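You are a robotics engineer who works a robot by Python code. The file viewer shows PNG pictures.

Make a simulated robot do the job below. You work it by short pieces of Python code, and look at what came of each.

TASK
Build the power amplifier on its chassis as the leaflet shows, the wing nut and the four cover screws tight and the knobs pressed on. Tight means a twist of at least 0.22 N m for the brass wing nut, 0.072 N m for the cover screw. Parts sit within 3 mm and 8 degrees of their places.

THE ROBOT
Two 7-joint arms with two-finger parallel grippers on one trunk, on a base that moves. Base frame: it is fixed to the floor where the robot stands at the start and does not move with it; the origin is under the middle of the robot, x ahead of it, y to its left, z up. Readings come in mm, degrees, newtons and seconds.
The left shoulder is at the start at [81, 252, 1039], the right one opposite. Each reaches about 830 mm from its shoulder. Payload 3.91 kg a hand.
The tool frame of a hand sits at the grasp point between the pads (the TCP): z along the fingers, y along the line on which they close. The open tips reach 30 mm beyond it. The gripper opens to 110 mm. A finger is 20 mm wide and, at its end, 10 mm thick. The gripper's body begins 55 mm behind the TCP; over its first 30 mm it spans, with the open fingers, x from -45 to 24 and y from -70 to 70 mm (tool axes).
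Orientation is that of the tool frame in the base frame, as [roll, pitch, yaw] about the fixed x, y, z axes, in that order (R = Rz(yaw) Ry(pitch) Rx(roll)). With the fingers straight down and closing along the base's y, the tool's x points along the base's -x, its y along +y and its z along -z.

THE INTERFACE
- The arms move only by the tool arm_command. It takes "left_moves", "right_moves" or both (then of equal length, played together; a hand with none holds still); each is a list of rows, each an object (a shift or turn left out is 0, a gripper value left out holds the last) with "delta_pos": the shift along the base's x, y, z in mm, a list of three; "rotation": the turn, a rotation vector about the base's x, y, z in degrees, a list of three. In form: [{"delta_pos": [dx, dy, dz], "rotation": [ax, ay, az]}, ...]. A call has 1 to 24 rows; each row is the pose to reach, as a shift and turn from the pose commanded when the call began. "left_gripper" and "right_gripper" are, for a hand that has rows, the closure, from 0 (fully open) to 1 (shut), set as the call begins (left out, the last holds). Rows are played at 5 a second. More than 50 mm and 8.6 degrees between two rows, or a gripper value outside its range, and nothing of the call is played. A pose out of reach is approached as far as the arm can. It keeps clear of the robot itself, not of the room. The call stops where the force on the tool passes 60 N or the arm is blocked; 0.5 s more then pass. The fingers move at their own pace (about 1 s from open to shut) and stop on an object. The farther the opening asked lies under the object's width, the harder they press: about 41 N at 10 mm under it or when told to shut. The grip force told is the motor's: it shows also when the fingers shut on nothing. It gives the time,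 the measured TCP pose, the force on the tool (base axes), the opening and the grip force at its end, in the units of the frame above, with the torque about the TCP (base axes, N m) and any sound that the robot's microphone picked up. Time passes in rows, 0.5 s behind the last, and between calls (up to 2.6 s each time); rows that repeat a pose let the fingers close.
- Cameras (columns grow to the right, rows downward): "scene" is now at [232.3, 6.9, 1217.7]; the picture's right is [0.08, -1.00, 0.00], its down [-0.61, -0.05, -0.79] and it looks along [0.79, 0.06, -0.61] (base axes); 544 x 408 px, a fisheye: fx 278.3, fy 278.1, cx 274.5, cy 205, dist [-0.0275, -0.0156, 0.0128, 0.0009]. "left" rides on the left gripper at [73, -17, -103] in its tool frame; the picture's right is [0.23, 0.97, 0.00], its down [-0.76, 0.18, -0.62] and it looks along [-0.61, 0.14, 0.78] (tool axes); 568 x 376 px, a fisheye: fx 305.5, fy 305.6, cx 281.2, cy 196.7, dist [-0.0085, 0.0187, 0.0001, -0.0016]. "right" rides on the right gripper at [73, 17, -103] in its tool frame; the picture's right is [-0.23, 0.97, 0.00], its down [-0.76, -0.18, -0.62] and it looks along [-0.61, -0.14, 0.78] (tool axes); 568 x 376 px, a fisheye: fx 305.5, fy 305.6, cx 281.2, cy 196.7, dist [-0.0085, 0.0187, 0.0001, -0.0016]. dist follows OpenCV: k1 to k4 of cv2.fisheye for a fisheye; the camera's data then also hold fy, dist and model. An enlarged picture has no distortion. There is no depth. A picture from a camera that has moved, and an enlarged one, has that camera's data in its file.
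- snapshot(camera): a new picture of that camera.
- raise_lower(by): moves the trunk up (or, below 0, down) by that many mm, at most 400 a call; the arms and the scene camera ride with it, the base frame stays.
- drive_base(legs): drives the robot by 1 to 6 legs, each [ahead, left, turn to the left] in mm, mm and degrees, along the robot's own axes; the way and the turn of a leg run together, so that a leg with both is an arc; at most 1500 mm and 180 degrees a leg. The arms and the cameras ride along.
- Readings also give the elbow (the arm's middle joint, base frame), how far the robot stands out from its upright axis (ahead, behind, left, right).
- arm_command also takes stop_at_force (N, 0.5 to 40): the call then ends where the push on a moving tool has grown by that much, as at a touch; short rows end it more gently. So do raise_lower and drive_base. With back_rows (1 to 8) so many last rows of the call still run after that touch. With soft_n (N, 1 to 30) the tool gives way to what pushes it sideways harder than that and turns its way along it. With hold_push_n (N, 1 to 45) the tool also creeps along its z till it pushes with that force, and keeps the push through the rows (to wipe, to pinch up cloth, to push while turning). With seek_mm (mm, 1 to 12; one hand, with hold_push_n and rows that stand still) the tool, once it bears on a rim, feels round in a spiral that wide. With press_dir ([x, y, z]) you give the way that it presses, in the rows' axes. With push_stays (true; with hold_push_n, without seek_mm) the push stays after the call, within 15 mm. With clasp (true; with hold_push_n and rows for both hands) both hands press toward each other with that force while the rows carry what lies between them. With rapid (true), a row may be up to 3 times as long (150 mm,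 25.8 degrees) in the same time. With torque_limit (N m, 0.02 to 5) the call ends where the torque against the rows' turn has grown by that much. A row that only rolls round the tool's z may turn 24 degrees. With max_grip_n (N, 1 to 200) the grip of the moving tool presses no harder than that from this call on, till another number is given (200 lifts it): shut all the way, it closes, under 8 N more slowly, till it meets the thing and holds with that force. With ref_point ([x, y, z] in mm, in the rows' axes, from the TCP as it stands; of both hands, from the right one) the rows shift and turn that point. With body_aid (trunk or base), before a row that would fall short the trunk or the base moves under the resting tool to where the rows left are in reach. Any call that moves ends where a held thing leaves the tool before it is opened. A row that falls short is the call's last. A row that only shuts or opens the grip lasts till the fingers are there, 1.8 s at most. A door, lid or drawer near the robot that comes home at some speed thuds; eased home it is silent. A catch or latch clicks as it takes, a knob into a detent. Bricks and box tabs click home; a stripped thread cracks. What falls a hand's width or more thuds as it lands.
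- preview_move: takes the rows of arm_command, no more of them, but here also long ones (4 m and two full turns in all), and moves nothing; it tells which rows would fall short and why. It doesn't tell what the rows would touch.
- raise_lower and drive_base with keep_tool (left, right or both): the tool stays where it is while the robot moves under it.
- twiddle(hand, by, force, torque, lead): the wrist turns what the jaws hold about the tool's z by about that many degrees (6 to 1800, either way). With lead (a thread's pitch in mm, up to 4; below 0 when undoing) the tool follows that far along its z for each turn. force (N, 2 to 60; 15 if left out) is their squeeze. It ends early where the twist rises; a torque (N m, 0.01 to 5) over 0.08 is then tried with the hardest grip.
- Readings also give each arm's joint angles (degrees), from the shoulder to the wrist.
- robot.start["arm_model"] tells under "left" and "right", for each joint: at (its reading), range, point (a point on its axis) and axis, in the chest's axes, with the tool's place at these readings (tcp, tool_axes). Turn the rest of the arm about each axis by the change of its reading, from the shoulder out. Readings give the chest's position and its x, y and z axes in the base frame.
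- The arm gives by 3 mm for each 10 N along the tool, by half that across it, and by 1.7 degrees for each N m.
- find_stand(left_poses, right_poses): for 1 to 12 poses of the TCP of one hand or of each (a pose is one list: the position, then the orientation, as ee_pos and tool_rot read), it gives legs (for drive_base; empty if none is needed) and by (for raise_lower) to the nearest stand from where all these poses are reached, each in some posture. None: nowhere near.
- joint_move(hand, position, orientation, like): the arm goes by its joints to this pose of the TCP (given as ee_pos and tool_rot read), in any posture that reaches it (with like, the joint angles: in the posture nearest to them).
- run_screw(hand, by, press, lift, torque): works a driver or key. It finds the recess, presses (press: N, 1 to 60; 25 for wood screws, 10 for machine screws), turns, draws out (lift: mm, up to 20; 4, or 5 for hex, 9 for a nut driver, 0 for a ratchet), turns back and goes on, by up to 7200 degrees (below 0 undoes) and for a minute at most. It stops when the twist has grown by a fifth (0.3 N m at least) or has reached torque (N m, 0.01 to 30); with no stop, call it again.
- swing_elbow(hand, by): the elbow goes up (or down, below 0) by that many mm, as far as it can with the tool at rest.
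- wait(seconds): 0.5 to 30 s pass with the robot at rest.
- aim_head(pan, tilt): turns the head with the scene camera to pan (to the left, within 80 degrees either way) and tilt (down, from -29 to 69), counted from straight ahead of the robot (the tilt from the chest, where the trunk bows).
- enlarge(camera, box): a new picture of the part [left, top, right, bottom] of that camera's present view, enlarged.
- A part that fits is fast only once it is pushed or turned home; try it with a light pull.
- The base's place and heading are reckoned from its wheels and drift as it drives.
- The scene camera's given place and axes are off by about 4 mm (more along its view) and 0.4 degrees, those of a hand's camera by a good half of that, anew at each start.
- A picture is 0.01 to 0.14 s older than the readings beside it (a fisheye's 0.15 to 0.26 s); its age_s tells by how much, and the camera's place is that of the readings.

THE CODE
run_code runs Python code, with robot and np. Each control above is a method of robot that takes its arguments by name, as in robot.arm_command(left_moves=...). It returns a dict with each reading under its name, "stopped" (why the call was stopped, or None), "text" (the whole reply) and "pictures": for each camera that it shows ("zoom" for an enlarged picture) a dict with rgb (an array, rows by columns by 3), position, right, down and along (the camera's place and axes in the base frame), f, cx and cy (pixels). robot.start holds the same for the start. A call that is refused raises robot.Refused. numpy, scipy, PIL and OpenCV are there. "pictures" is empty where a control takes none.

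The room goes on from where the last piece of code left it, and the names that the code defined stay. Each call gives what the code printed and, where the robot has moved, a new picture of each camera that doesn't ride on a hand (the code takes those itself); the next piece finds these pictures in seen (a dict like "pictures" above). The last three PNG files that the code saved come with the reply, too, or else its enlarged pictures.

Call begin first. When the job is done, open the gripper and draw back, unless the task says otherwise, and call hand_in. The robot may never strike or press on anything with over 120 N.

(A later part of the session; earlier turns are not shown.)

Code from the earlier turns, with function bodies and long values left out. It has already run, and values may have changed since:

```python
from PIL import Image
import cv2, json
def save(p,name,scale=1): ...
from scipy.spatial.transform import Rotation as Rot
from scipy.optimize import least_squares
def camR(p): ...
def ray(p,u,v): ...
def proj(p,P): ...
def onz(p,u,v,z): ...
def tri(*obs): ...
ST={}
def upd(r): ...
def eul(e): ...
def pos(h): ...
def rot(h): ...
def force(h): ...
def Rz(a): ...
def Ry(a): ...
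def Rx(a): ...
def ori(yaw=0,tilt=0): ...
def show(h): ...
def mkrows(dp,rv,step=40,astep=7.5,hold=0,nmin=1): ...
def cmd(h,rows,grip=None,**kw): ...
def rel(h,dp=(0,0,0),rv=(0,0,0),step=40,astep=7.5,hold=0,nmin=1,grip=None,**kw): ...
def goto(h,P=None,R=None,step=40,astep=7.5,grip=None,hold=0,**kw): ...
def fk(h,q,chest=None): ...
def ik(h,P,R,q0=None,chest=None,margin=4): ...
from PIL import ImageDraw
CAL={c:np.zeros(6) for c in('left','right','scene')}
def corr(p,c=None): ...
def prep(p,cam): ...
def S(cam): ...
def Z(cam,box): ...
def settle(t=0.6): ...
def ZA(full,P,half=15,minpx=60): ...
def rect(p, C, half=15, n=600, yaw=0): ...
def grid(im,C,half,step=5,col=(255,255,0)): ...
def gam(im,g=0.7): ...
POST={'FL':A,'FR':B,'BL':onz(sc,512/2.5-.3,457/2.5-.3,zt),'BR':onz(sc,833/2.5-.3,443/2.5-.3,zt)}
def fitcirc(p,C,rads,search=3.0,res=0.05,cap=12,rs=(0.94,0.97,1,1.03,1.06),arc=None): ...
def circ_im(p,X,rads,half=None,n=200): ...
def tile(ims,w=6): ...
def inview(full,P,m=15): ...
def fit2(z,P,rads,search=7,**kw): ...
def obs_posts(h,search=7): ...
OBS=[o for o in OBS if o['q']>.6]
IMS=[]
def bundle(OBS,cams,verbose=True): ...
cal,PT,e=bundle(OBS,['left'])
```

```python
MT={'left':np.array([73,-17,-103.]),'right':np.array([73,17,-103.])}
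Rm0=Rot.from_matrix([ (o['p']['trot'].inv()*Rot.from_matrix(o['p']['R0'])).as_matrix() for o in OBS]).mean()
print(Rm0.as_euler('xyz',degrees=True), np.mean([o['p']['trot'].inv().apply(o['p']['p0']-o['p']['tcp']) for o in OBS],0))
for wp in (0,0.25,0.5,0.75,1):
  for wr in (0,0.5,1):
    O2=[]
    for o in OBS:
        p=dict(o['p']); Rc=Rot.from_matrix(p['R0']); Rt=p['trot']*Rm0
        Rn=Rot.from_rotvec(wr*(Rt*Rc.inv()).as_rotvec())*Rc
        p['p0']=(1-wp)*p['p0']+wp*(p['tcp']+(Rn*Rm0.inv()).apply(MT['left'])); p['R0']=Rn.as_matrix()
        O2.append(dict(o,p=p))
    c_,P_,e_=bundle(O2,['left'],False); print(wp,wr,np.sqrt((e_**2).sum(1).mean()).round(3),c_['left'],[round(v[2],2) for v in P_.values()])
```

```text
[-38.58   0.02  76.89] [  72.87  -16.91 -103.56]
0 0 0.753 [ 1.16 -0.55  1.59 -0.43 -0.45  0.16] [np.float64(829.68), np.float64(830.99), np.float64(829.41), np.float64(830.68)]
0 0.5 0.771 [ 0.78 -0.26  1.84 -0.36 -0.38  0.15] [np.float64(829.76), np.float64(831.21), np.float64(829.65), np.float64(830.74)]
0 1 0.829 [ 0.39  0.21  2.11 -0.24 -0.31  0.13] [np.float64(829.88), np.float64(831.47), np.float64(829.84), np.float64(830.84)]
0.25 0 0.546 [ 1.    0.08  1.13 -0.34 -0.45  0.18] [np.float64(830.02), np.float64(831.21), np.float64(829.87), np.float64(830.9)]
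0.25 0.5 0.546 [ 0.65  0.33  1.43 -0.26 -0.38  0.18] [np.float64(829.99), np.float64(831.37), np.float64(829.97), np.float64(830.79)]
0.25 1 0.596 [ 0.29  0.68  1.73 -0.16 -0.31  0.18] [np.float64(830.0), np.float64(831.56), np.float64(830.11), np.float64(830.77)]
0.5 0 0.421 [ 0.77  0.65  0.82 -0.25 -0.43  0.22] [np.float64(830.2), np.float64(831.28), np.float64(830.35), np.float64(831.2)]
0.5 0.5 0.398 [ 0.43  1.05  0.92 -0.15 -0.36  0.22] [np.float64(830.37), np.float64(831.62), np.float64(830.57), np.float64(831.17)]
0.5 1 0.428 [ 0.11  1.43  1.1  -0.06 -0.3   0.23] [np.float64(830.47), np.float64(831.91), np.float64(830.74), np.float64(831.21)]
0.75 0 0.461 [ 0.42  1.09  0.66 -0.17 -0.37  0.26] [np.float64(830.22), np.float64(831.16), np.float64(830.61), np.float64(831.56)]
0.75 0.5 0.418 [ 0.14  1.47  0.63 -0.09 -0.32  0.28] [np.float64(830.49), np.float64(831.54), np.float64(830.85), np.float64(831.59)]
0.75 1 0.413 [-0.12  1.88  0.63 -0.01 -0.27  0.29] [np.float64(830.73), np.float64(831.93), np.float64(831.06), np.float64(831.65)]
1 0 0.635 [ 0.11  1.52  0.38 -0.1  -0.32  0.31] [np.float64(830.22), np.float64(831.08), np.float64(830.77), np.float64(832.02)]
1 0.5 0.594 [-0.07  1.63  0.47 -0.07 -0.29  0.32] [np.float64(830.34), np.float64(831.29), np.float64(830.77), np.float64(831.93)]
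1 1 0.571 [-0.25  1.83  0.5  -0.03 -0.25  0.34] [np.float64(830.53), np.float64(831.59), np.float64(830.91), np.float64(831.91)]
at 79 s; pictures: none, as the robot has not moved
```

```python
RM={'left':eul([-38.58,0,76.89]),'right':eul([-38.58,0,103.11])}
def mixp(p):
    cam=p['cam']; Rc=Rot.from_matrix(p['R0']); Rt=p['trot']*RM[cam]
    Rn=Rot.from_rotvec(0.5*(Rt*Rc.inv()).as_rotvec())*Rc; T=Rn*RM[cam].inv()
    p['p0']=0.45*p['p0']+0.55*(p['tcp']+T.apply(MT[cam])); p['R0']=Rn.as_matrix()
    p['tcp']=p['p0']-T.apply(MT[cam]); p['trot']=T
    return p
def prep(p,cam):
    p=dict(p); p['cam']=cam; p['p0']=np.array(p['position'],float)
    U,_,V=np.linalg.svd(camR(p)); p['R0']=U@V
    if cam!='scene':
        p['tcp']=pos(cam); p['trot']=rot(cam); mixp(p)
    return corr(p)
for o in OBS: o['p']=mixp(dict(o['p']))
cal,PT,e=bundle(OBS,['left']); CAL.update(cal); POST.update(PT)
def mosaic(h,C,half,n=1200,k=2,yaw=0):
    # rectified top view from k x k zooms
    full=S(h); out=np.zeros((n,n,3),np.uint8); m=n//k; hh=half/k
    for i in range(k):
        for j in range(k):
            c=np.asarray(C,float)+Rz(yaw).apply([half-hh*(2*i+1),half-hh*(2*j+1),0])
            cs=proj(full,c+Rz(yaw).apply([[a*hh,b*hh,0] for a in(-1,0,1) for b in(-1,0,1)])); H,W=full['rgb'].shape[:2]
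            box=[max(0,cs[:,0].min()-2),max(0,cs[:,1].min()-2),min(W,cs[:,0].max()+2),min(H,cs[:,1].max()+2)]
            if box[2]-box[0]<12 or box[3]-box[1]<12: continue
            try: out[i*m:(i+1)*m,j*m:(j+1)*m]=rect(Z(h,box),c,hh,m,yaw)
            except robot.Refused as ex: print(ex)
    return out
goto('left',[730,10,950],ori(0,25)); settle(); show('left')
p1=S('left'); save(p1,'a.png',2.5)
C=[715,0,768]; save(grid(gam(mosaic('left',C,130,1500,3)),C,130,10),'b.png')
```

```text
left [ 0.38  1.17  0.84 -0.14 -0.35  0.24] sd [0.49 0.9  0.66 0.17 0.12 0.08]
{'BL': array([787.83, 112.72, 830.42]), 'BR': array([ 794.49, -103.24,  831.64]), 'FL': array([643.29, 107.54, 830.67]), 'FR': array([ 650.7 , -108.71,  831.26])}
res [0.14 0.41 0.37 0.06 0.52 0.39 0.49 0.36 0.2  0.08 0.81 0.53 0.32 0.32 0.49 0.22 0.25 0.45 0.3  0.29 0.33 0.39]
left pos [729.1  10.3 950.2] rot [-180.0, -24.9, 179.6] F [-0.5 -1.1 -0.4] T [-0.01, 0.0, 0.04] w 110.0 g 0.1 J [130.1, 13.6, -86.6, 89.2, -58.6, 100.6, -100.6] stop: None
at 80 s; pictures: scene, a.png, b.png
```

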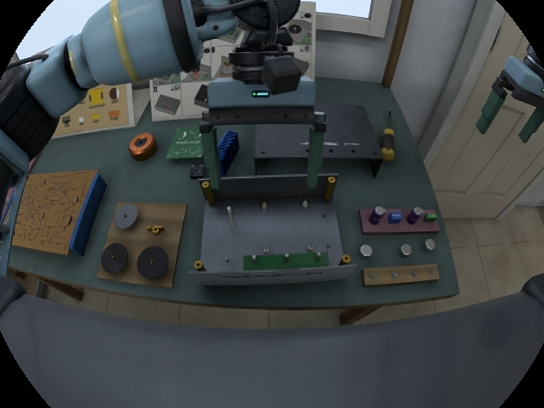

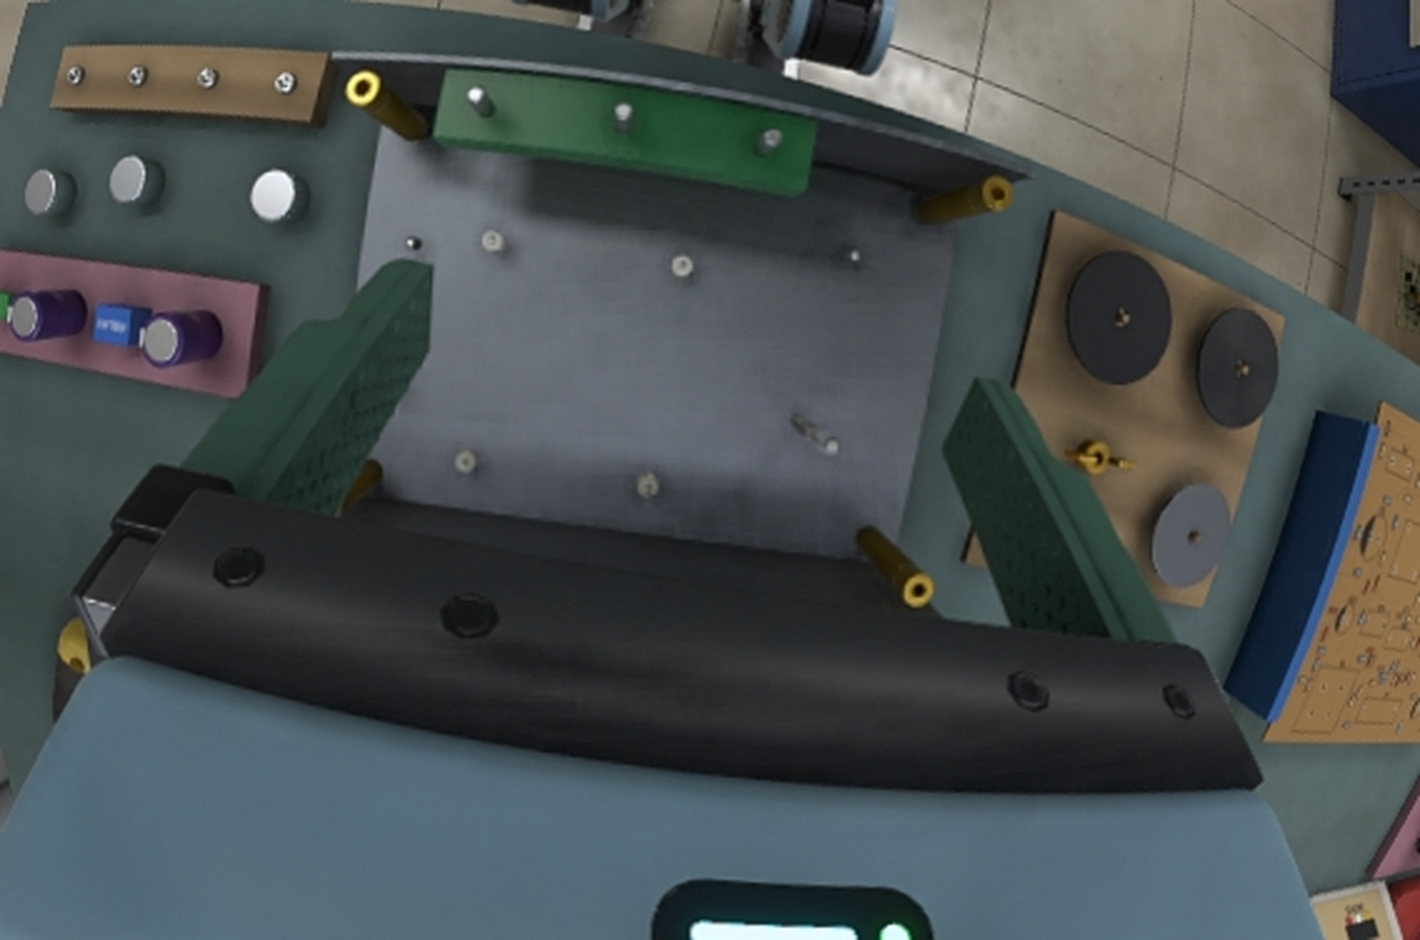

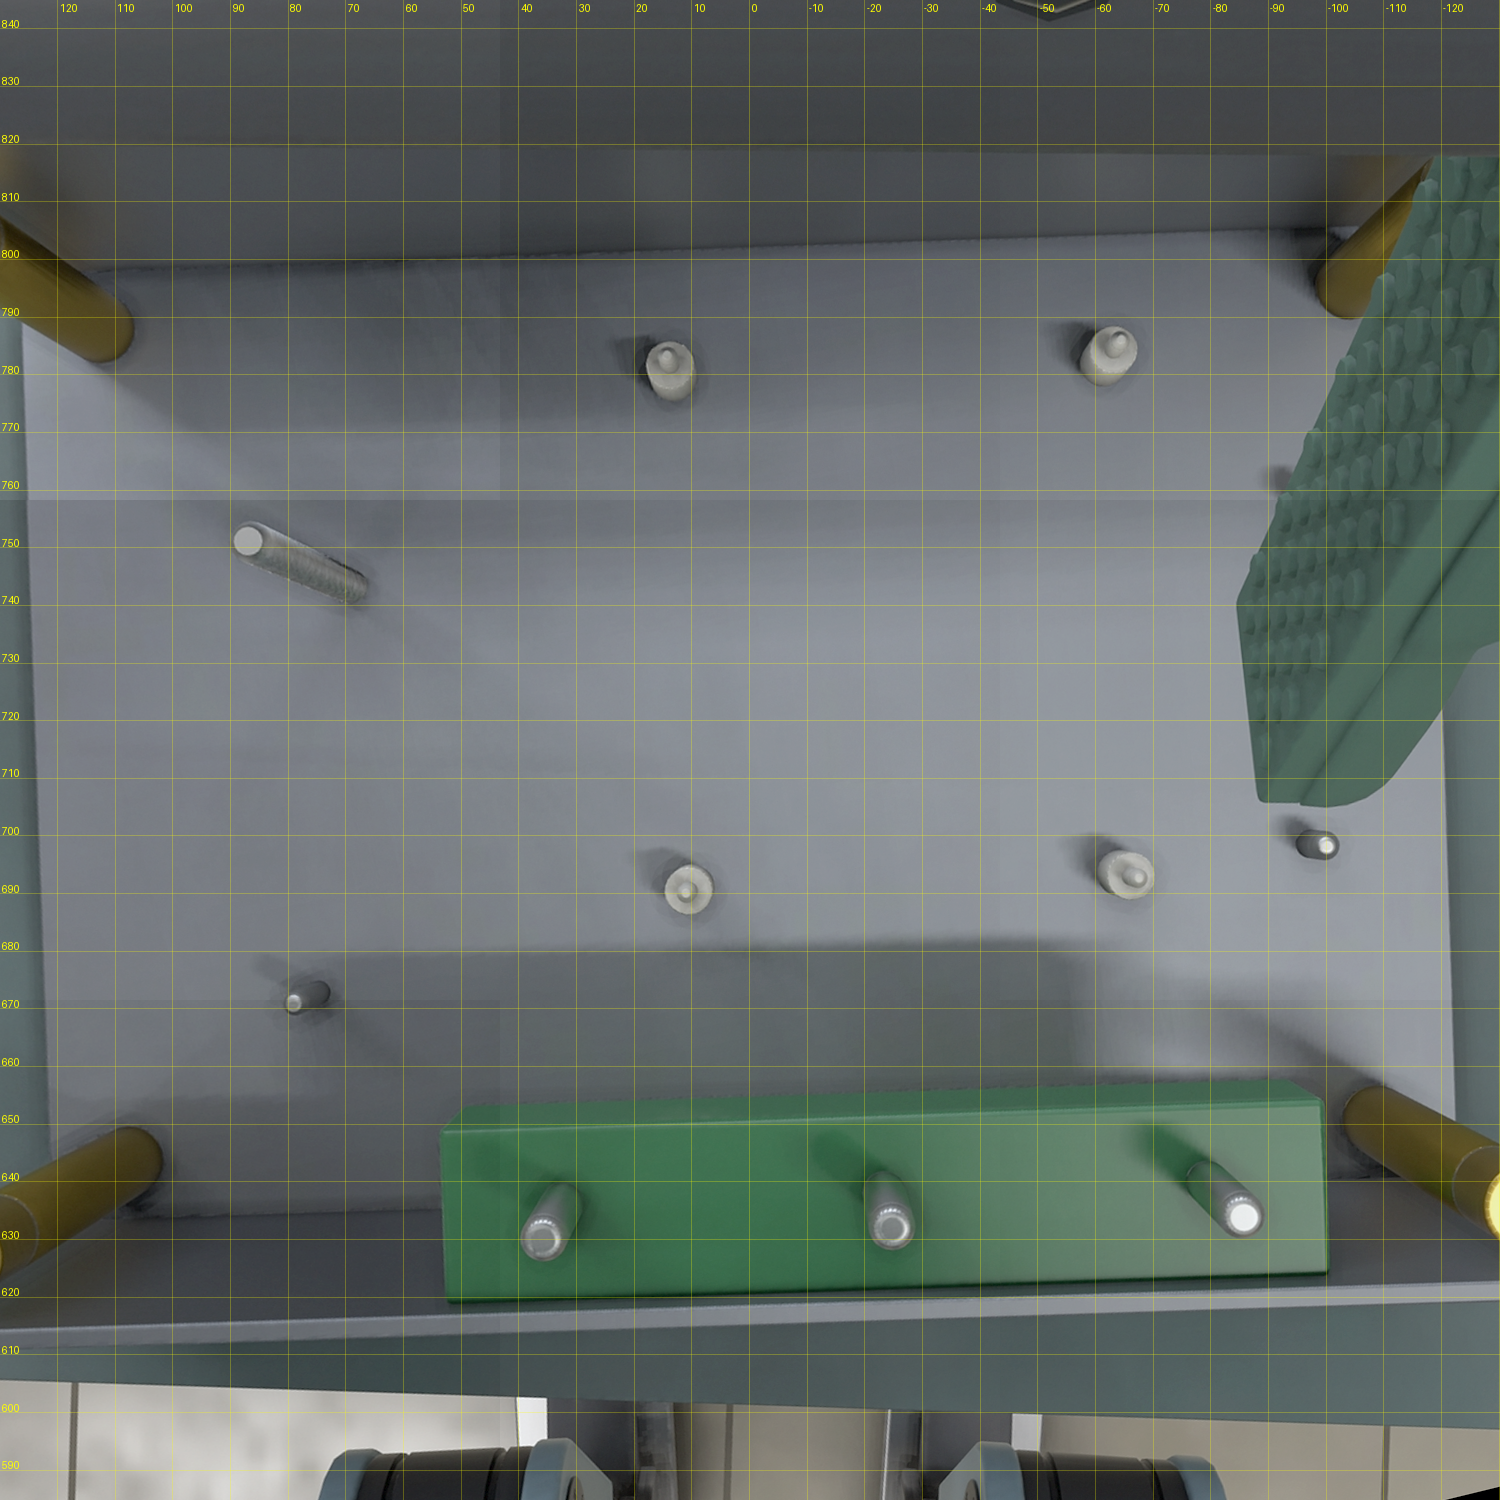

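```python
def chfit(PT):
    nom={'FL':(-72,108),'FR':(-72,-108),'BL':(72,108),'BR':(72,-108)}
    A=np.array([nom[k] for k in PT]); B=np.array([PT[k][:2] for k in PT]); a=A-A.mean(0); b=B-B.mean(0)
    th=np.arctan2((a[:,0]*b[:,1]-a[:,1]*b[:,0]).sum(),(a*b).sum()); R=np.array([[np.cos(th),-np.sin(th)],[np.sin(th),np.cos(th)]])
    c=B.mean(0)-R@A.mean(0); return np.array([c[0],c[1],np.degrees(th)]),B-(A@R.T+c)
CHF,res=chfit(POST); print(CHF,res)
def CH(u,v,z): return np.array([CHF[0],CHF[1],z])+Rz(CHF[2]).apply([u,v,0])
def toCH(P): return Rz(-CHF[2]).apply(np.asarray(P,float)-[CHF[0],CHF[1],0])
def rectv(p,C,half=15,n=400,step=2,az=None):
    C=np.asarray(C,float); d=C-p['position']; d[2]=0; d/=np.linalg.norm(d)
    if az is not None: d=np.array([np.cos(np.radians(az)),np.sin(np.radians(az)),0])
    rt=np.array([d[1],-d[0],0])
    s=np.linspace(-half,half,n); U,V=np.meshgrid(s,s); P=C+U[...,None]*rt-V[...,None]*np.array([0,0,1.])
    uv=proj(p,P).astype(np.float32); im=gam(cv2.remap(p['rgb'],uv[...,0],uv[...,1],cv2.INTER_CUBIC))
    I=Image.fromarray(im); dr=ImageDraw.Draw(I,'RGBA'); k=(n-1)/(2*half)
    for z in np.arange(np.ceil((C[2]-half)/step)*step,C[2]+half,step):
        v=(C[2]+half-z)*k; dr.line([0,v,n,v],fill=(255,255,0,50)); dr.text((2,v-11),'%g'%z,fill=(255,255,0,255))
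    for u in np.arange(-(half//step)*step,half,step):
        dr.line([(u+half)*k,0,(u+half)*k,n],fill=(255,0,0,140) if u==0 else (255,255,0,50))
    dr.text((n-110,2),'rt %.2f %.2f'%(rt[0],rt[1]),fill=(255,255,255,255))
    return np.array(I)
FE={'rp':(-44,74,776),'bolt':(26,66,800),'s1':(-28,9,776),'s2':(-28,-65,776),'s3':(60,9,776),'s4':(60,-65,776),'h1':(-24,-98,776),'h2':(40,-98,776),'k1':(-72,25,835),'k2':(-72,-20,835),'k3':(-72,-65,835)}
def sideviews(h,keys,half=14):
    full=S(h); ims=[]
    for k in keys:
        P=CH(*FE[k]); hh=40 if k=='bolt' else half
        if not inview(full,P): continue
        z=ZA(full,P,hh); im=rectv(z,P,hh,400,2 if hh<20 else 5); cv2.putText(im,k,(180,390),0,.8,(255,255,255),2); ims.append(im)
    return ims
goto('left',[715,70,890],ori(90,-15)); settle(); show('left'); ims=sideviews('left',FE)
goto('left',[720,-20,890],ori(-70,-15)); settle(); show('left'); ims+=sideviews('left',FE)
save(tile(ims,5),'a.png')
```

```text
[719.08   2.07   1.94] [[-0.17 -0.04]
 [-0.08 -0.41]
 [ 0.45  0.27]
 [-0.21  0.18]]
left pos [715.7  70.6 890.3] rot [-179.6, 14.9, -89.9] F [ 0.7 -0.3  0.3] T [-0.02, 0.01, -0.01] w 110.0 g 0.0 J [144.5, 16.4, -107.3, 112.3, -74.6, 87.5, 0.7] stop: None
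left pos [719.2 -21.1 889.4] rot [179.9, 14.9, 110.0] F [ 0.1  1.2 -0.4] T [0.0, 0.04, 0.0] w 110.0 g 0.1 J [135.4, 18.9, -98.9, 115.2, -88.1, 67.3, -153.1] stop: None
at 90 s; pictures: scene, a.png
```

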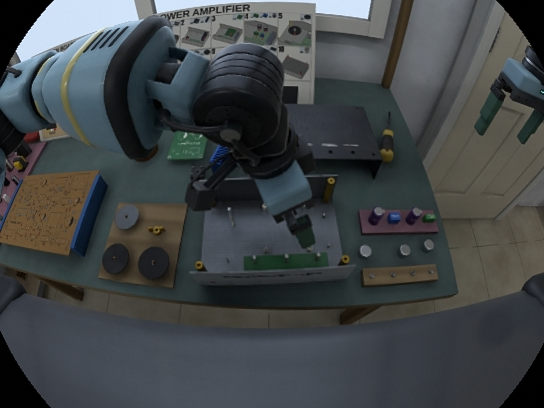

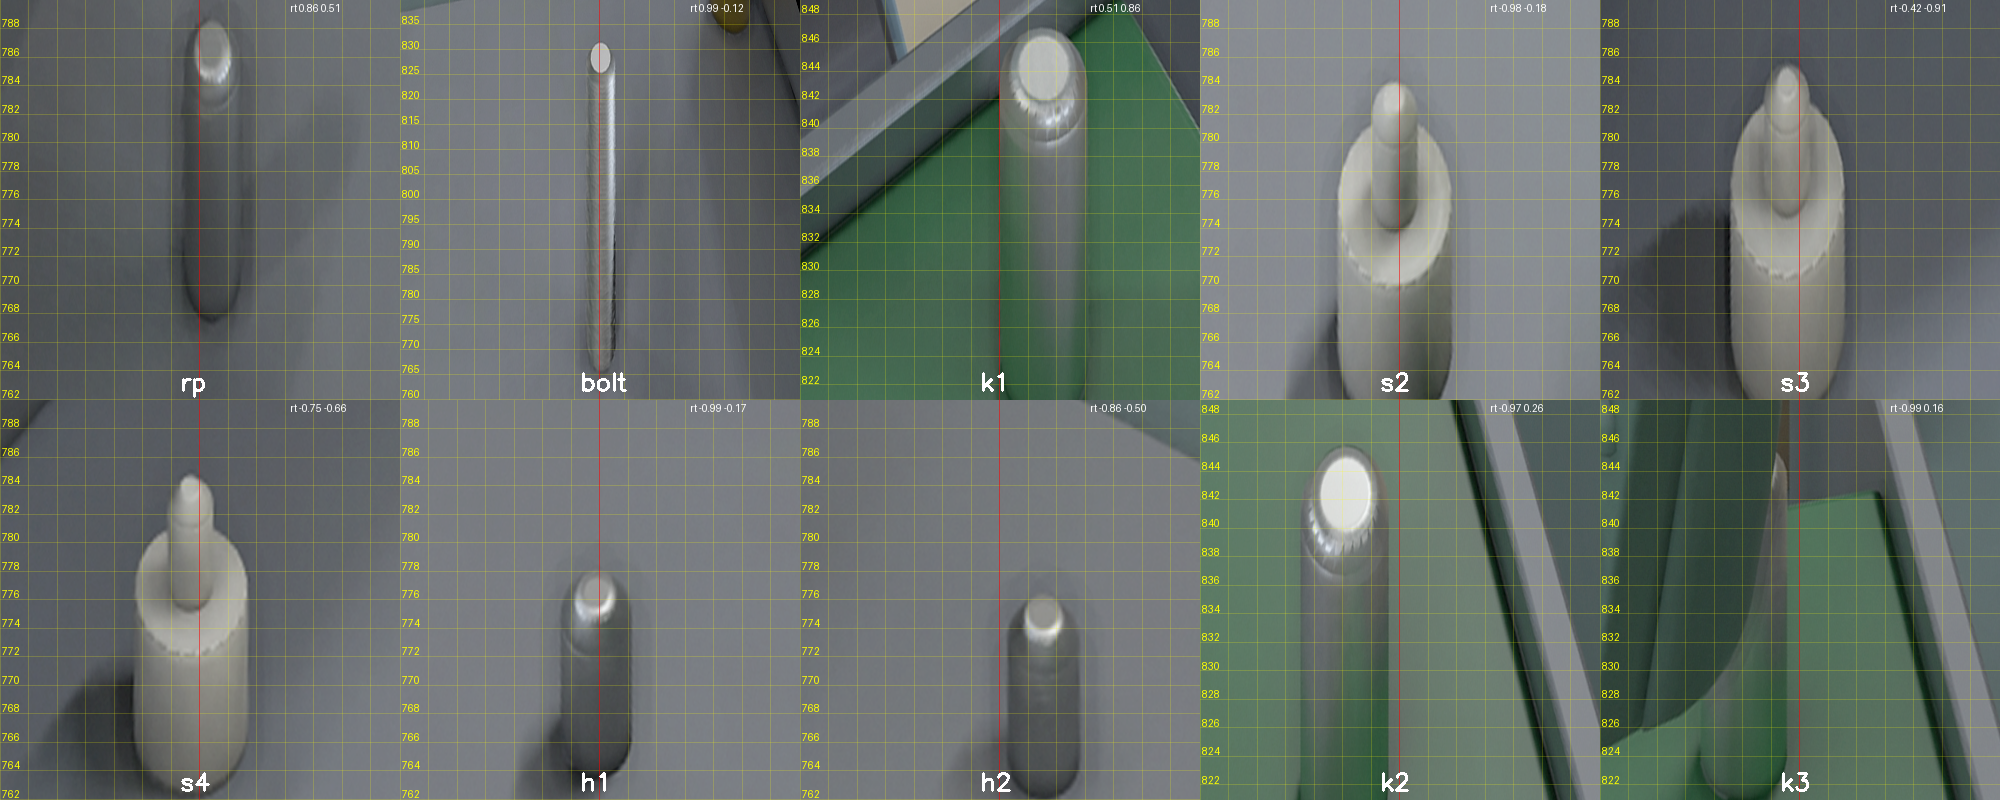

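```python
LM={k:dict(P=POST[k],r=[2.62,5.95]) for k in POST}
for k,(u,v,z),r_ in (('rp',(-44,74,785),[1.1]),('bolt',(26,66,828),[2.1]),('s1',(-28,9,777.5),[4]),('s2',(-28,-65,777.5),[4]),('s3',(60,9,777.5),[4]),('s4',(60,-65,777.5),[4]),('h1',(-24,-98,777),[1.25]),('h2',(38,-98,777),[1.25]),('k1',(-72,28,843),[1.9]),('k2',(-72,-18,843),[1.9]),('k3',(-72,-65,843),[1.9])):
    LM[k]=dict(P=CH(u,v,z),r=r_)
for i,o in enumerate(OBS): o['view']=tuple(np.round(o['p']['p0'],1))
def obs_lm(h,keys=None,search=3,qmin=0.45,store=True,full=None):
    if full is None: settle(0.6); full=S(h)
    out=[]
    for k in (keys or LM):
        P=LM[k]['P']; r_=LM[k]['r']
        if not inview(full,P): continue
        z=ZA(full,P,max(r_)+search+3); X,s,q=fitcirc(z,P,r_,search,res=0.08,rs=(0.94,1,1.06)); X,s,q=fitcirc(z,X,r_,0.4,rs=(s-.02,s,s+.02))
        if q<qmin: continue
        o=dict(k=k,p=z,uv=proj(z,X),q=q,X=X,view=tuple(np.round(z['p0'],1)),s=s); out.append(o)
        im=circ_im(z,X,np.array(r_)*s,max(4,1.5*max(r_)),160); cv2.putText(im,'%d %s %.2f'%(len(OBS),k,q),(2,14),0,.5,(255,255,0),1); IMS.append(im)
        if store: OBS.append(o)
    return out
IMS=[]; n0=len(OBS)
for P,y,t in (([725,-20,900],-70,10),([720,-50,900],0,20),([730,40,900],0,20),([700,0,900],0,0),([720,40,900],90,10),([720,-30,900],90,20),([680,0,900],170,0)):
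    r=goto('left',P,ori(y,t))
    if r['stopped']: break
    obs_lm('left',search=4)
save(tile(IMS,11),'a.png')
for k in LM: print(k,[(i,toCH(o['X'])[:2].round(1).tolist()) for i,o in enumerate(OBS) if o['k']==k and i>=n0])
```

```text
FL [(31, [-72.2, 107.9]), (43, [-73.1, 108.6]), (50, [-72.3, 108.3])]
FR [(32, [-72.6, -108.1]), (66, [-71.4, -108.2]), (76, [-70.9, -107.1])]
BL [(22, [72.4, 108.6])]
BR [(67, [72.3, -108.3])]
rp [(33, [-43.9, 73.0]), (44, [-44.5, 73.9]), (51, [-44.4, 73.6]), (60, [-43.6, 73.5]), (77, [-42.9, 74.2])]
bolt [(23, [25.6, 66.1]), (45, [25.0, 65.9]), (52, [24.4, 65.3]), (61, [25.9, 65.0])]
s1 [(24, [-27.8, 9.6]), (34, [-28.1, 8.9]), (46, [-28.6, 8.8]), (53, [-28.1, 9.2]), (62, [-28.0, 9.0]), (68, [-27.4, 9.4]), (78, [-27.5, 9.7])]
s2 [(25, [-28.0, -64.8]), (35, [-28.2, -65.3]), (47, [-28.8, -65.9]), (54, [-28.2, -65.0]), (69, [-27.4, -65.0]), (79, [-27.5, -64.5])]
s3 [(26, [60.3, 9.3]), (36, [60.2, 9.0]), (48, [60.0, 8.8]), (55, [60.4, 9.1]), (63, [60.1, 8.9]), (70, [60.9, 9.3])]
s4 [(27, [60.3, -65.1]), (37, [60.2, -65.4]), (56, [60.4, -65.3]), (71, [60.7, -65.1])]
h1 [(28, [-23.9, -98.1]), (38, [-24.1, -98.4]), (49, [-24.5, -99.2]), (57, [-24.0, -98.2]), (72, [-23.4, -98.1]), (80, [-23.3, -97.3])]
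h2 [(29, [36.3, -98.4]), (39, [36.2, -98.6]), (73, [36.6, -98.3])]
k1 [(40, [-69.4, 27.4]), (58, [-68.1, 26.7]), (64, [-70.4, 25.6]), (81, [-69.7, 26.4])]
k2 [(30, [-68.9, -20.1]), (41, [-69.5, -19.1]), (59, [-68.5, -19.6]), (65, [-70.0, -20.4]), (74, [-69.5, -19.4]), (82, [-69.7, -20.2])]
k3 [(42, [-69.5, -65.1]), (75, [-69.6, -65.5])]
at 106 s; pictures: scene, a.png
```

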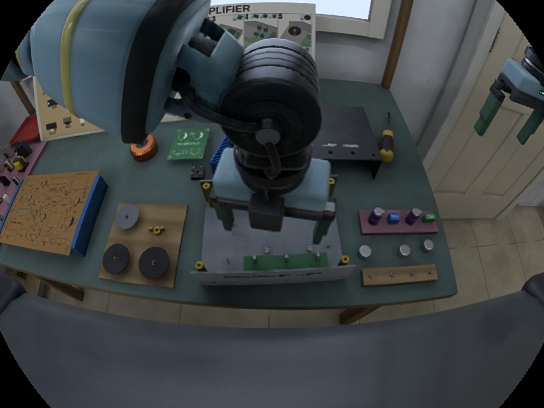

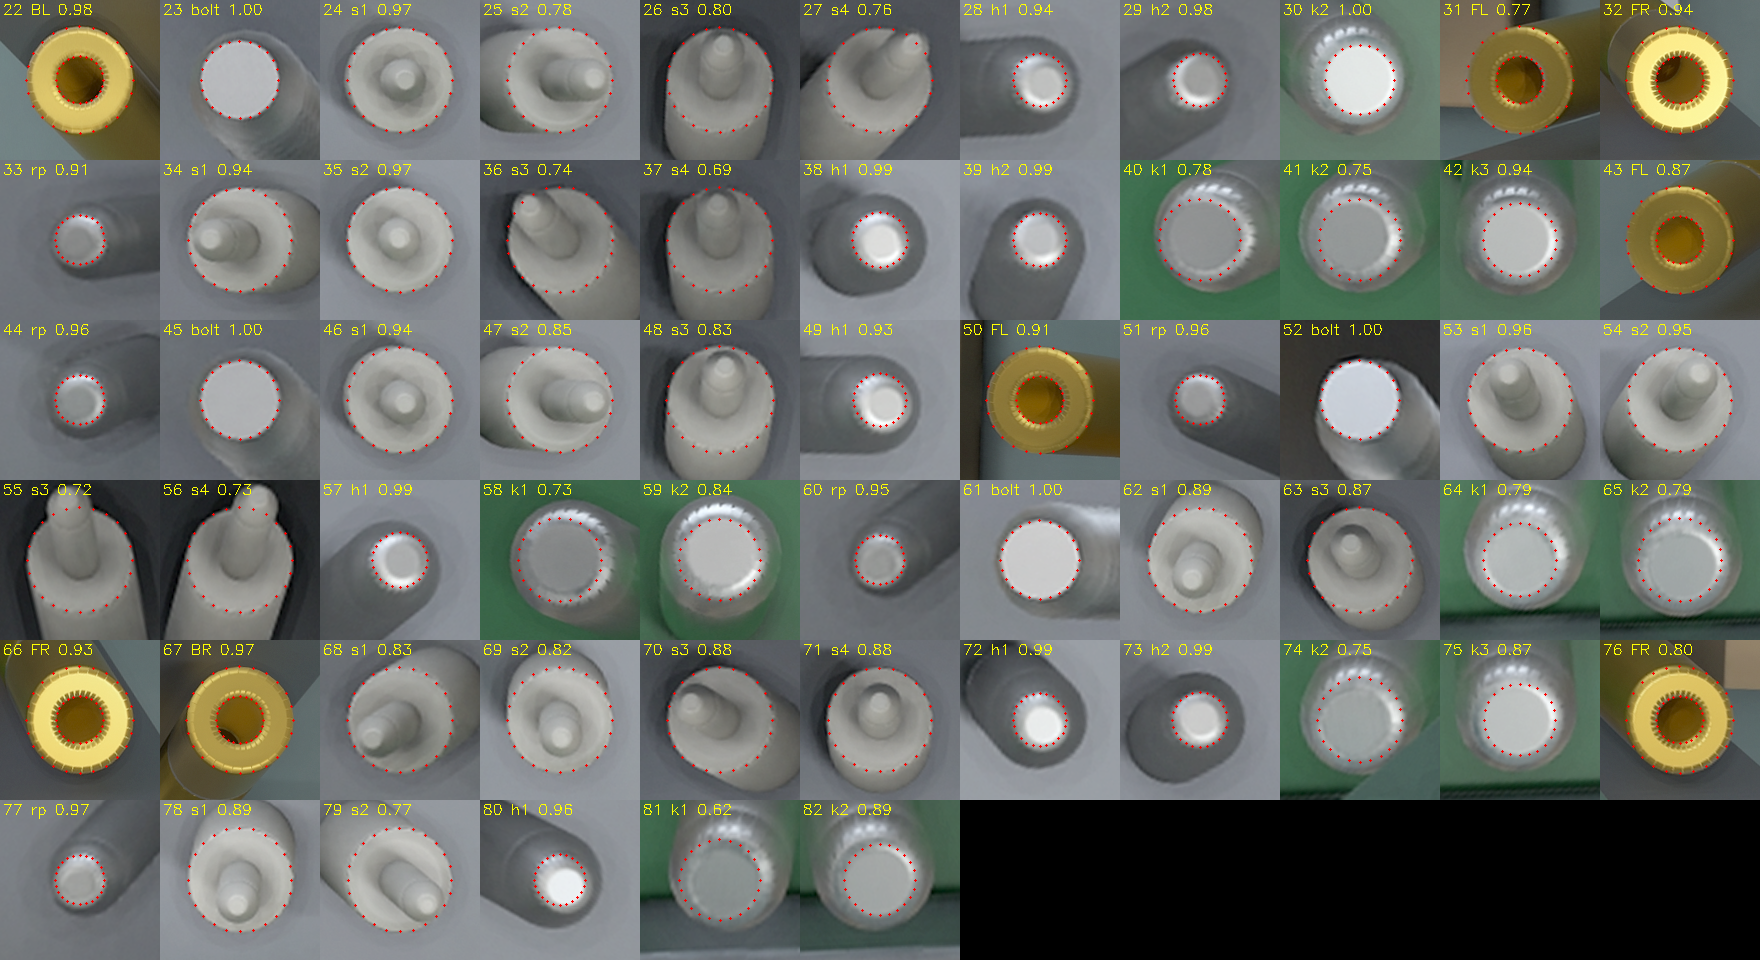

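```python
goto('left',[700,60,930],ori(90,0)); goto('left',[740,280,940],ori(0,0)); show('left')
IMS=[]
obs_lm('scene',['FL','FR','BL','BR','s1','s2','s3','s4','bolt'],search=6)
goto('right',[720,-150,950],ori(0,0)); show('right')
for P,y,t in (([720,-60,900],0,20),([740,30,900],0,15),([700,0,900],0,0),([770,-80,900],0,0),([720,-30,900],60,10),([720,-40,900],-90,10),([720,40,900],-90,15),([690,0,900],-170,0),([660,-80,900],-170,5)):
    r=goto('right',P,ori(y,t))
    if r['stopped']: break
    obs_lm('right',[k for k in LM if k[0]!='k'],search=5)
show('right')
goto('right',[700,-100,930],ori(-90,0)); goto('right',[720,-260,940],ori(0,0)); show('right')
save(tile(IMS,11),'a.png')
```

```text
left pos [740.1 278.5 939.8] rot [-179.8, -0.2, -179.5] F [ 0.2  0.  -0.1] T [-0.01, -0.01, -0.01] w 110.0 g 0.0 J [142.3, 61.2, -99.3, 120.7, -77.7, 91.9, -120.5] stop: None
right pos [ 717.3 -149.5  951.8] rot [179.8, -0.3, 179.8] F [-0.4  0.7  0.1] T [-0.01, 0.02, 0.03] w 109.9 g 0.1 J [135.9, 40.8, -90.2, 121.5, -76.5, 91.9, -99.1] stop: None
right pos [659.7 -81.2 899.9] rot [-180.0, -5.2, 10.3] F [-0.3  0.3  0.3] T [0.0, 0.0, 0.04] w 109.9 g 0.1 J [152.6, 24.8, -112.7, 131.9, -80.0, 65.9, 90.1] stop: None
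right pos [ 722.3 -261.9  939.6] rot [179.8, 0.1, -179.8] F [0.3 0.5 0.7] T [-0.03, 0.01, 0.04] w 109.9 g 0.0 J [141.8, 59.5, -100.2, 124.7, -78.0, 89.8, -116.0] stop: None
at 140 s; pictures: scene, a.png
```

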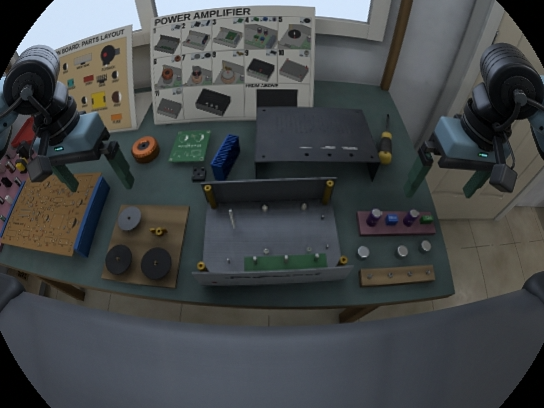

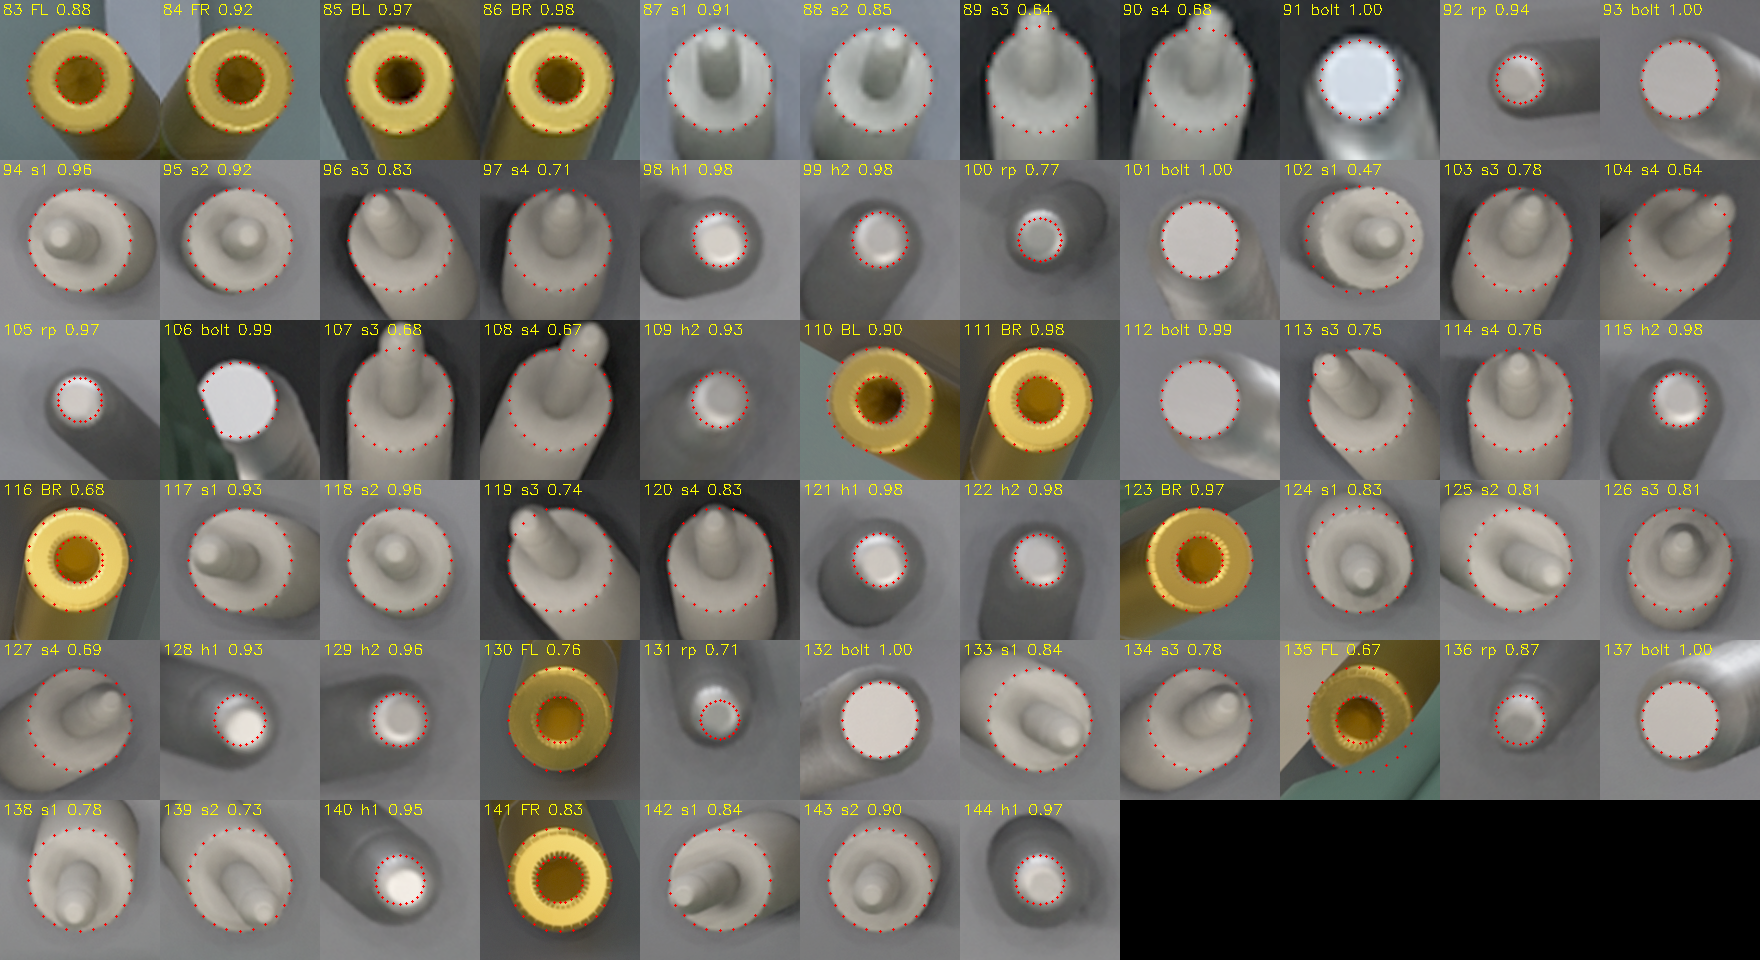

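```python
def bundle2(OBS,cams,fixed=None,verbose=True):
    fixed=fixed or {}
    keys=sorted(set(o['k'] for o in OBS)-set(fixed)); views=sorted(set(o['view'] for o in OBS))
    X0=np.array([np.mean([o['X'] for o in OBS if o['k']==k],0) for k in keys]).reshape(-1,3)
    allk=keys+list(fixed); FX=np.array([fixed[k] for k in fixed]).reshape(-1,3)
    ki=np.array([allk.index(o['k']) for o in OBS]); vi=np.array([views.index(o['view']) for o in OBS]); allc=['left','right','scene']; ci=np.array([allc.index(o['p']['cam']) for o in OBS])
    R0=np.array([o['p']['R0'] for o in OBS]); p0=np.array([o['p']['p0'] for o in OBS])
    dc=np.array([camR(o['p']).T@ray(o['p'],*o['uv'])[1] for o in OBS]); sg=np.array([0.3 if o['k'][0]=='k' or o['k'] in('rp','h1','h2') else o.get('sg',0.1) for o in OBS])
    nc=len(cams); nk=len(keys)
    def un(x):
        cal=np.array([x[6*cams.index(c):][:6] if c in cams else CAL[c] for c in allc])
        return cal,np.vstack([x[6*nc:6*nc+3*nk].reshape(-1,3),FX]),x[6*nc+3*nk:].reshape(-1,6)
    def res(x):
        cal,P,V=un(x); O=p0+np.einsum('nij,nj->ni',R0,cal[ci,:3])+V[vi,:3]
        d=Rot.from_rotvec(V[vi,3:],degrees=True).apply(np.einsum('nij,nj->ni',R0,Rot.from_rotvec(cal[ci,3:],degrees=True).apply(dc)))
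        v=P[ki]-O; return v-d*(v*d).sum(1)[:,None]
    def f(x):
        cal,P,V=un(x)
        return np.r_[(res(x)/sg[:,None]).ravel(),(x[:6*nc].reshape(-1,6)/[3,3,3,.4,.4,.4]).ravel(),(V/[.4,.4,.4,.05,.05,.05]).ravel()]
    x0=np.concatenate([CAL[c] for c in cams]+[X0.ravel(),np.zeros(6*len(views))]); s=least_squares(f,x0,loss='soft_l1',f_scale=2,x_scale='jac')
    cal,P,V=un(s.x); e=res(s.x); sd=np.sqrt(np.diag(np.linalg.pinv(s.jac.T@s.jac)))
    if verbose:
        for i,c in enumerate(cams): print(c,cal[allc.index(c)],'sd',sd[6*i:6*i+6])
        for j,k in enumerate(keys): print(k,P[j],'ch',toCH(P[j]),'sd',sd[6*nc+3*j:][:3],'maxres %.2f'%np.linalg.norm(e[ki==j],axis=1).max())
        print('view rms',V.std(0))
    return {c:cal[allc.index(c)] for c in cams},{k:P[j] for j,k in enumerate(keys)},e
OB=[o for i,o in enumerate(OBS) if i not in(102,116)]
cal,PT,e=bundle2(OB,['left','right','scene'])
CAL.update(cal)
for k in PT: LM[k]['P']=PT[k]
POST={k:PT[k] for k in POST}; CHF,res=chfit(POST); print(CHF,res)
```

```text
left [-0.8   2.64  0.87  0.1  -0.03  0.16] sd [0.21 0.41 0.56 0.05 0.05 0.06]
right [-1.87 -1.87 -7.59 -0.15 -0.3  -0.02] sd [0.31 0.44 0.57 0.06 0.07 0.07]
scene [ 0.27  2.27 -4.15  0.5   0.2   0.25] sd [0.78 0.84 0.79 0.09 0.1  0.08]
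BL [787.65 112.8  831.61] ch [ 72.28 108.34 831.61] sd [0.23 0.22 0.7 ] maxres 0.04
BR [ 795.37 -103.1   832.03] ch [  72.69 -107.7   832.03] sd [0.25 0.22 0.7 ] maxres 0.06
FL [643.6  107.5  831.73] ch [-71.86 107.92 831.73] sd [0.19 0.19 0.67] maxres 0.05
FR [ 651.54 -108.47  831.67] ch [ -71.24 -108.19  831.67] sd [0.21 0.21 0.69] maxres 0.07
bolt [743.14  69.08 826.79] ch [ 26.32  66.15 826.79] sd [0.15 0.15 0.67] maxres 0.11
h1 [699.31 -96.66 778.22] ch [-23.1  -98.01 778.22] sd [0.19 0.23 0.81] maxres 0.12
h2 [759.03 -94.5  778.71] ch [ 36.66 -97.87 778.71] sd [0.25 0.25 0.88] maxres 0.08
k1 [650.5   24.91 847.63] ch [-67.77  25.15 847.63] sd [0.26 0.25 0.84] maxres 0.23
k2 [652.04 -20.38 847.11] ch [-67.76 -20.17 847.11] sd [0.23 0.18 0.8 ] maxres 0.20
k3 [653.87 -65.5  847.62] ch [-67.46 -65.32 847.62] sd [0.62 0.27 1.81] maxres 0.01
rp [672.92  74.48 784.66] ch [-43.68  73.93 784.66] sd [0.18 0.21 0.78] maxres 0.27
s1 [691.28  10.16 778.73] ch [-27.5    9.02 778.73] sd [0.12 0.11 0.7 ] maxres 0.09
s2 [693.97 -63.85 778.78] ch [-27.33 -65.04 778.78] sd [0.15 0.15 0.7 ] maxres 0.08
s3 [779.11  13.36 778.79] ch [ 60.38   9.25 778.79] sd [0.16 0.14 0.71] maxres 0.10
s4 [781.78 -60.66 778.9 ] ch [ 60.54 -64.82 778.9 ] sd [0.19 0.17 0.72] maxres 0.05
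view rms [0.41 0.28 0.29 0.02 0.02 0.02]
[719.54   2.18   2.09] [[-0.05  0.02]
 [ 0.01 -0.1 ]
 [ 0.1   0.06]
 [-0.06  0.02]]
at 140 s; pictures: none, as the robot has not moved
```

```python
def T2W(p,q): return p['tcp']+p['trot'].apply(q)
def W2T(p,P): return p['trot'].inv().apply(np.asarray(P,float)-p['tcp'])
def draw(p,pts=(),lines=(),g=0.7,col=(255,0,0),sc_=1):
    im=gam(p['rgb'],g)
    if sc_!=1: im=cv2.resize(im,None,fx=sc_,fy=sc_,interpolation=cv2.INTER_CUBIC)
    im=im.copy(); f=lambda P:(proj(p,P)+.5)*sc_-.5
    for P in pts: cv2.drawMarker(im,tuple(int(round(a)) for a in f(P)),col,cv2.MARKER_CROSS,9,1)
    for L in lines:
        uv=f(np.array(L)); cv2.polylines(im,[np.round(uv*16).astype(np.int32)],False,col,1,cv2.LINE_AA,4)
    return im
ims=[]
settle()
for h in('left','right'):
    full=S(h); w=ST[h+'_width']/2
    for s in(-1,1):
        z=ZA(full,T2W(full,[0,s*w,18]),22)
        L=[T2W(z,[[10,s*w,-10],[10,s*w,30],[-10,s*w,30],[-10,s*w,-10]]),T2W(z,[[10,s*w,30],[10,s*(w+10),30]])]
        ims.append(draw(z,lines=L,g=.6))
save(tile(ims,2),'a.png',1.3)
```

```text
at 141 s; pictures: scene, a.png
```

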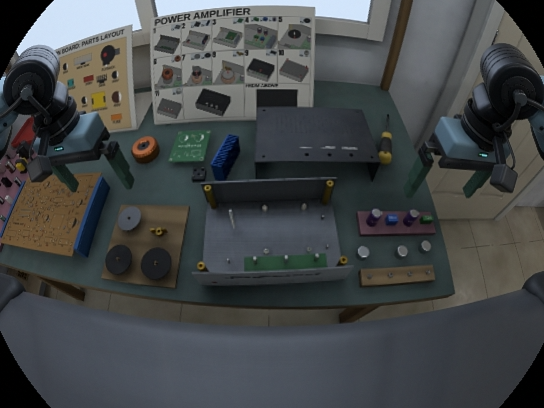

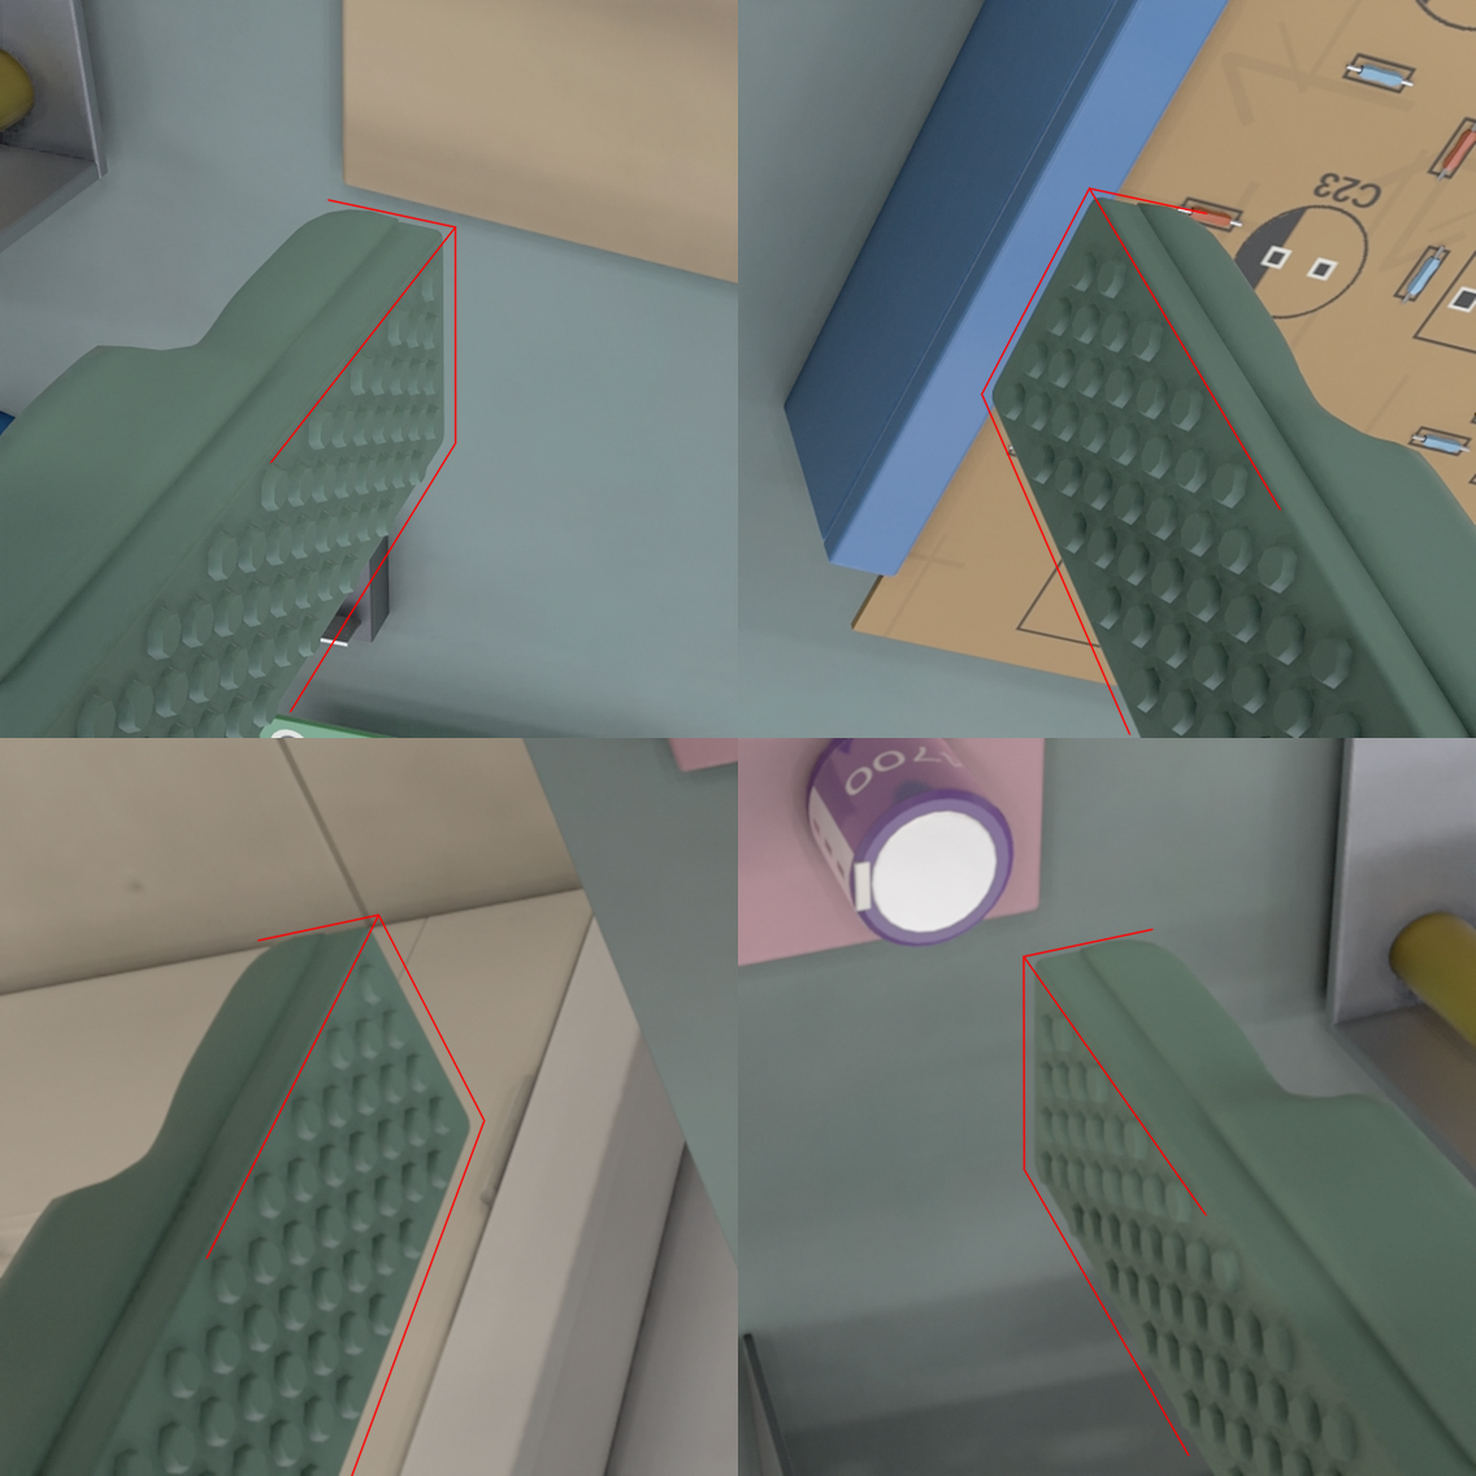

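```python
sc=S('scene')
for nm,uv,z in (('rect',(199,173),775),('hs1',(218,166),805),('hs2',(232,136),805),('pcb',(190,146),772),('tor',(145,145),795),('leaf',(200,122),762)): print(nm,onz(sc,*uv,z))
goto('left',[870,165,900],ori(0,15)); settle(); show('left')
p1=S('left'); save(p1,'a.png',2)
C=[880,170,770]; m1=mosaic('left',C,120,1500,3); save(grid(gam(m1),C,120,10),'b.png')
```

```text
rect [868.83 153.9  775.  ]
hs1 [860.84 106.65 805.  ]
hs2 [946.74  86.1  805.  ]
pcb [954.44 190.99 772.  ]
tor [945.35 299.34 795.  ]
leaf [1052.42  185.67  762.  ]
left pos [869.3 164.9 900.1] rot [179.8, -14.7, -179.9] F [-0.1  0.4  0. ] T [0.01, 0.03, 0.01] w 110.0 g 0.0 J [130.6, 25.9, -101.7, 74.4, -69.6, 94.8, -132.6] stop: None
at 143 s; pictures: scene, a.png, b.png
```

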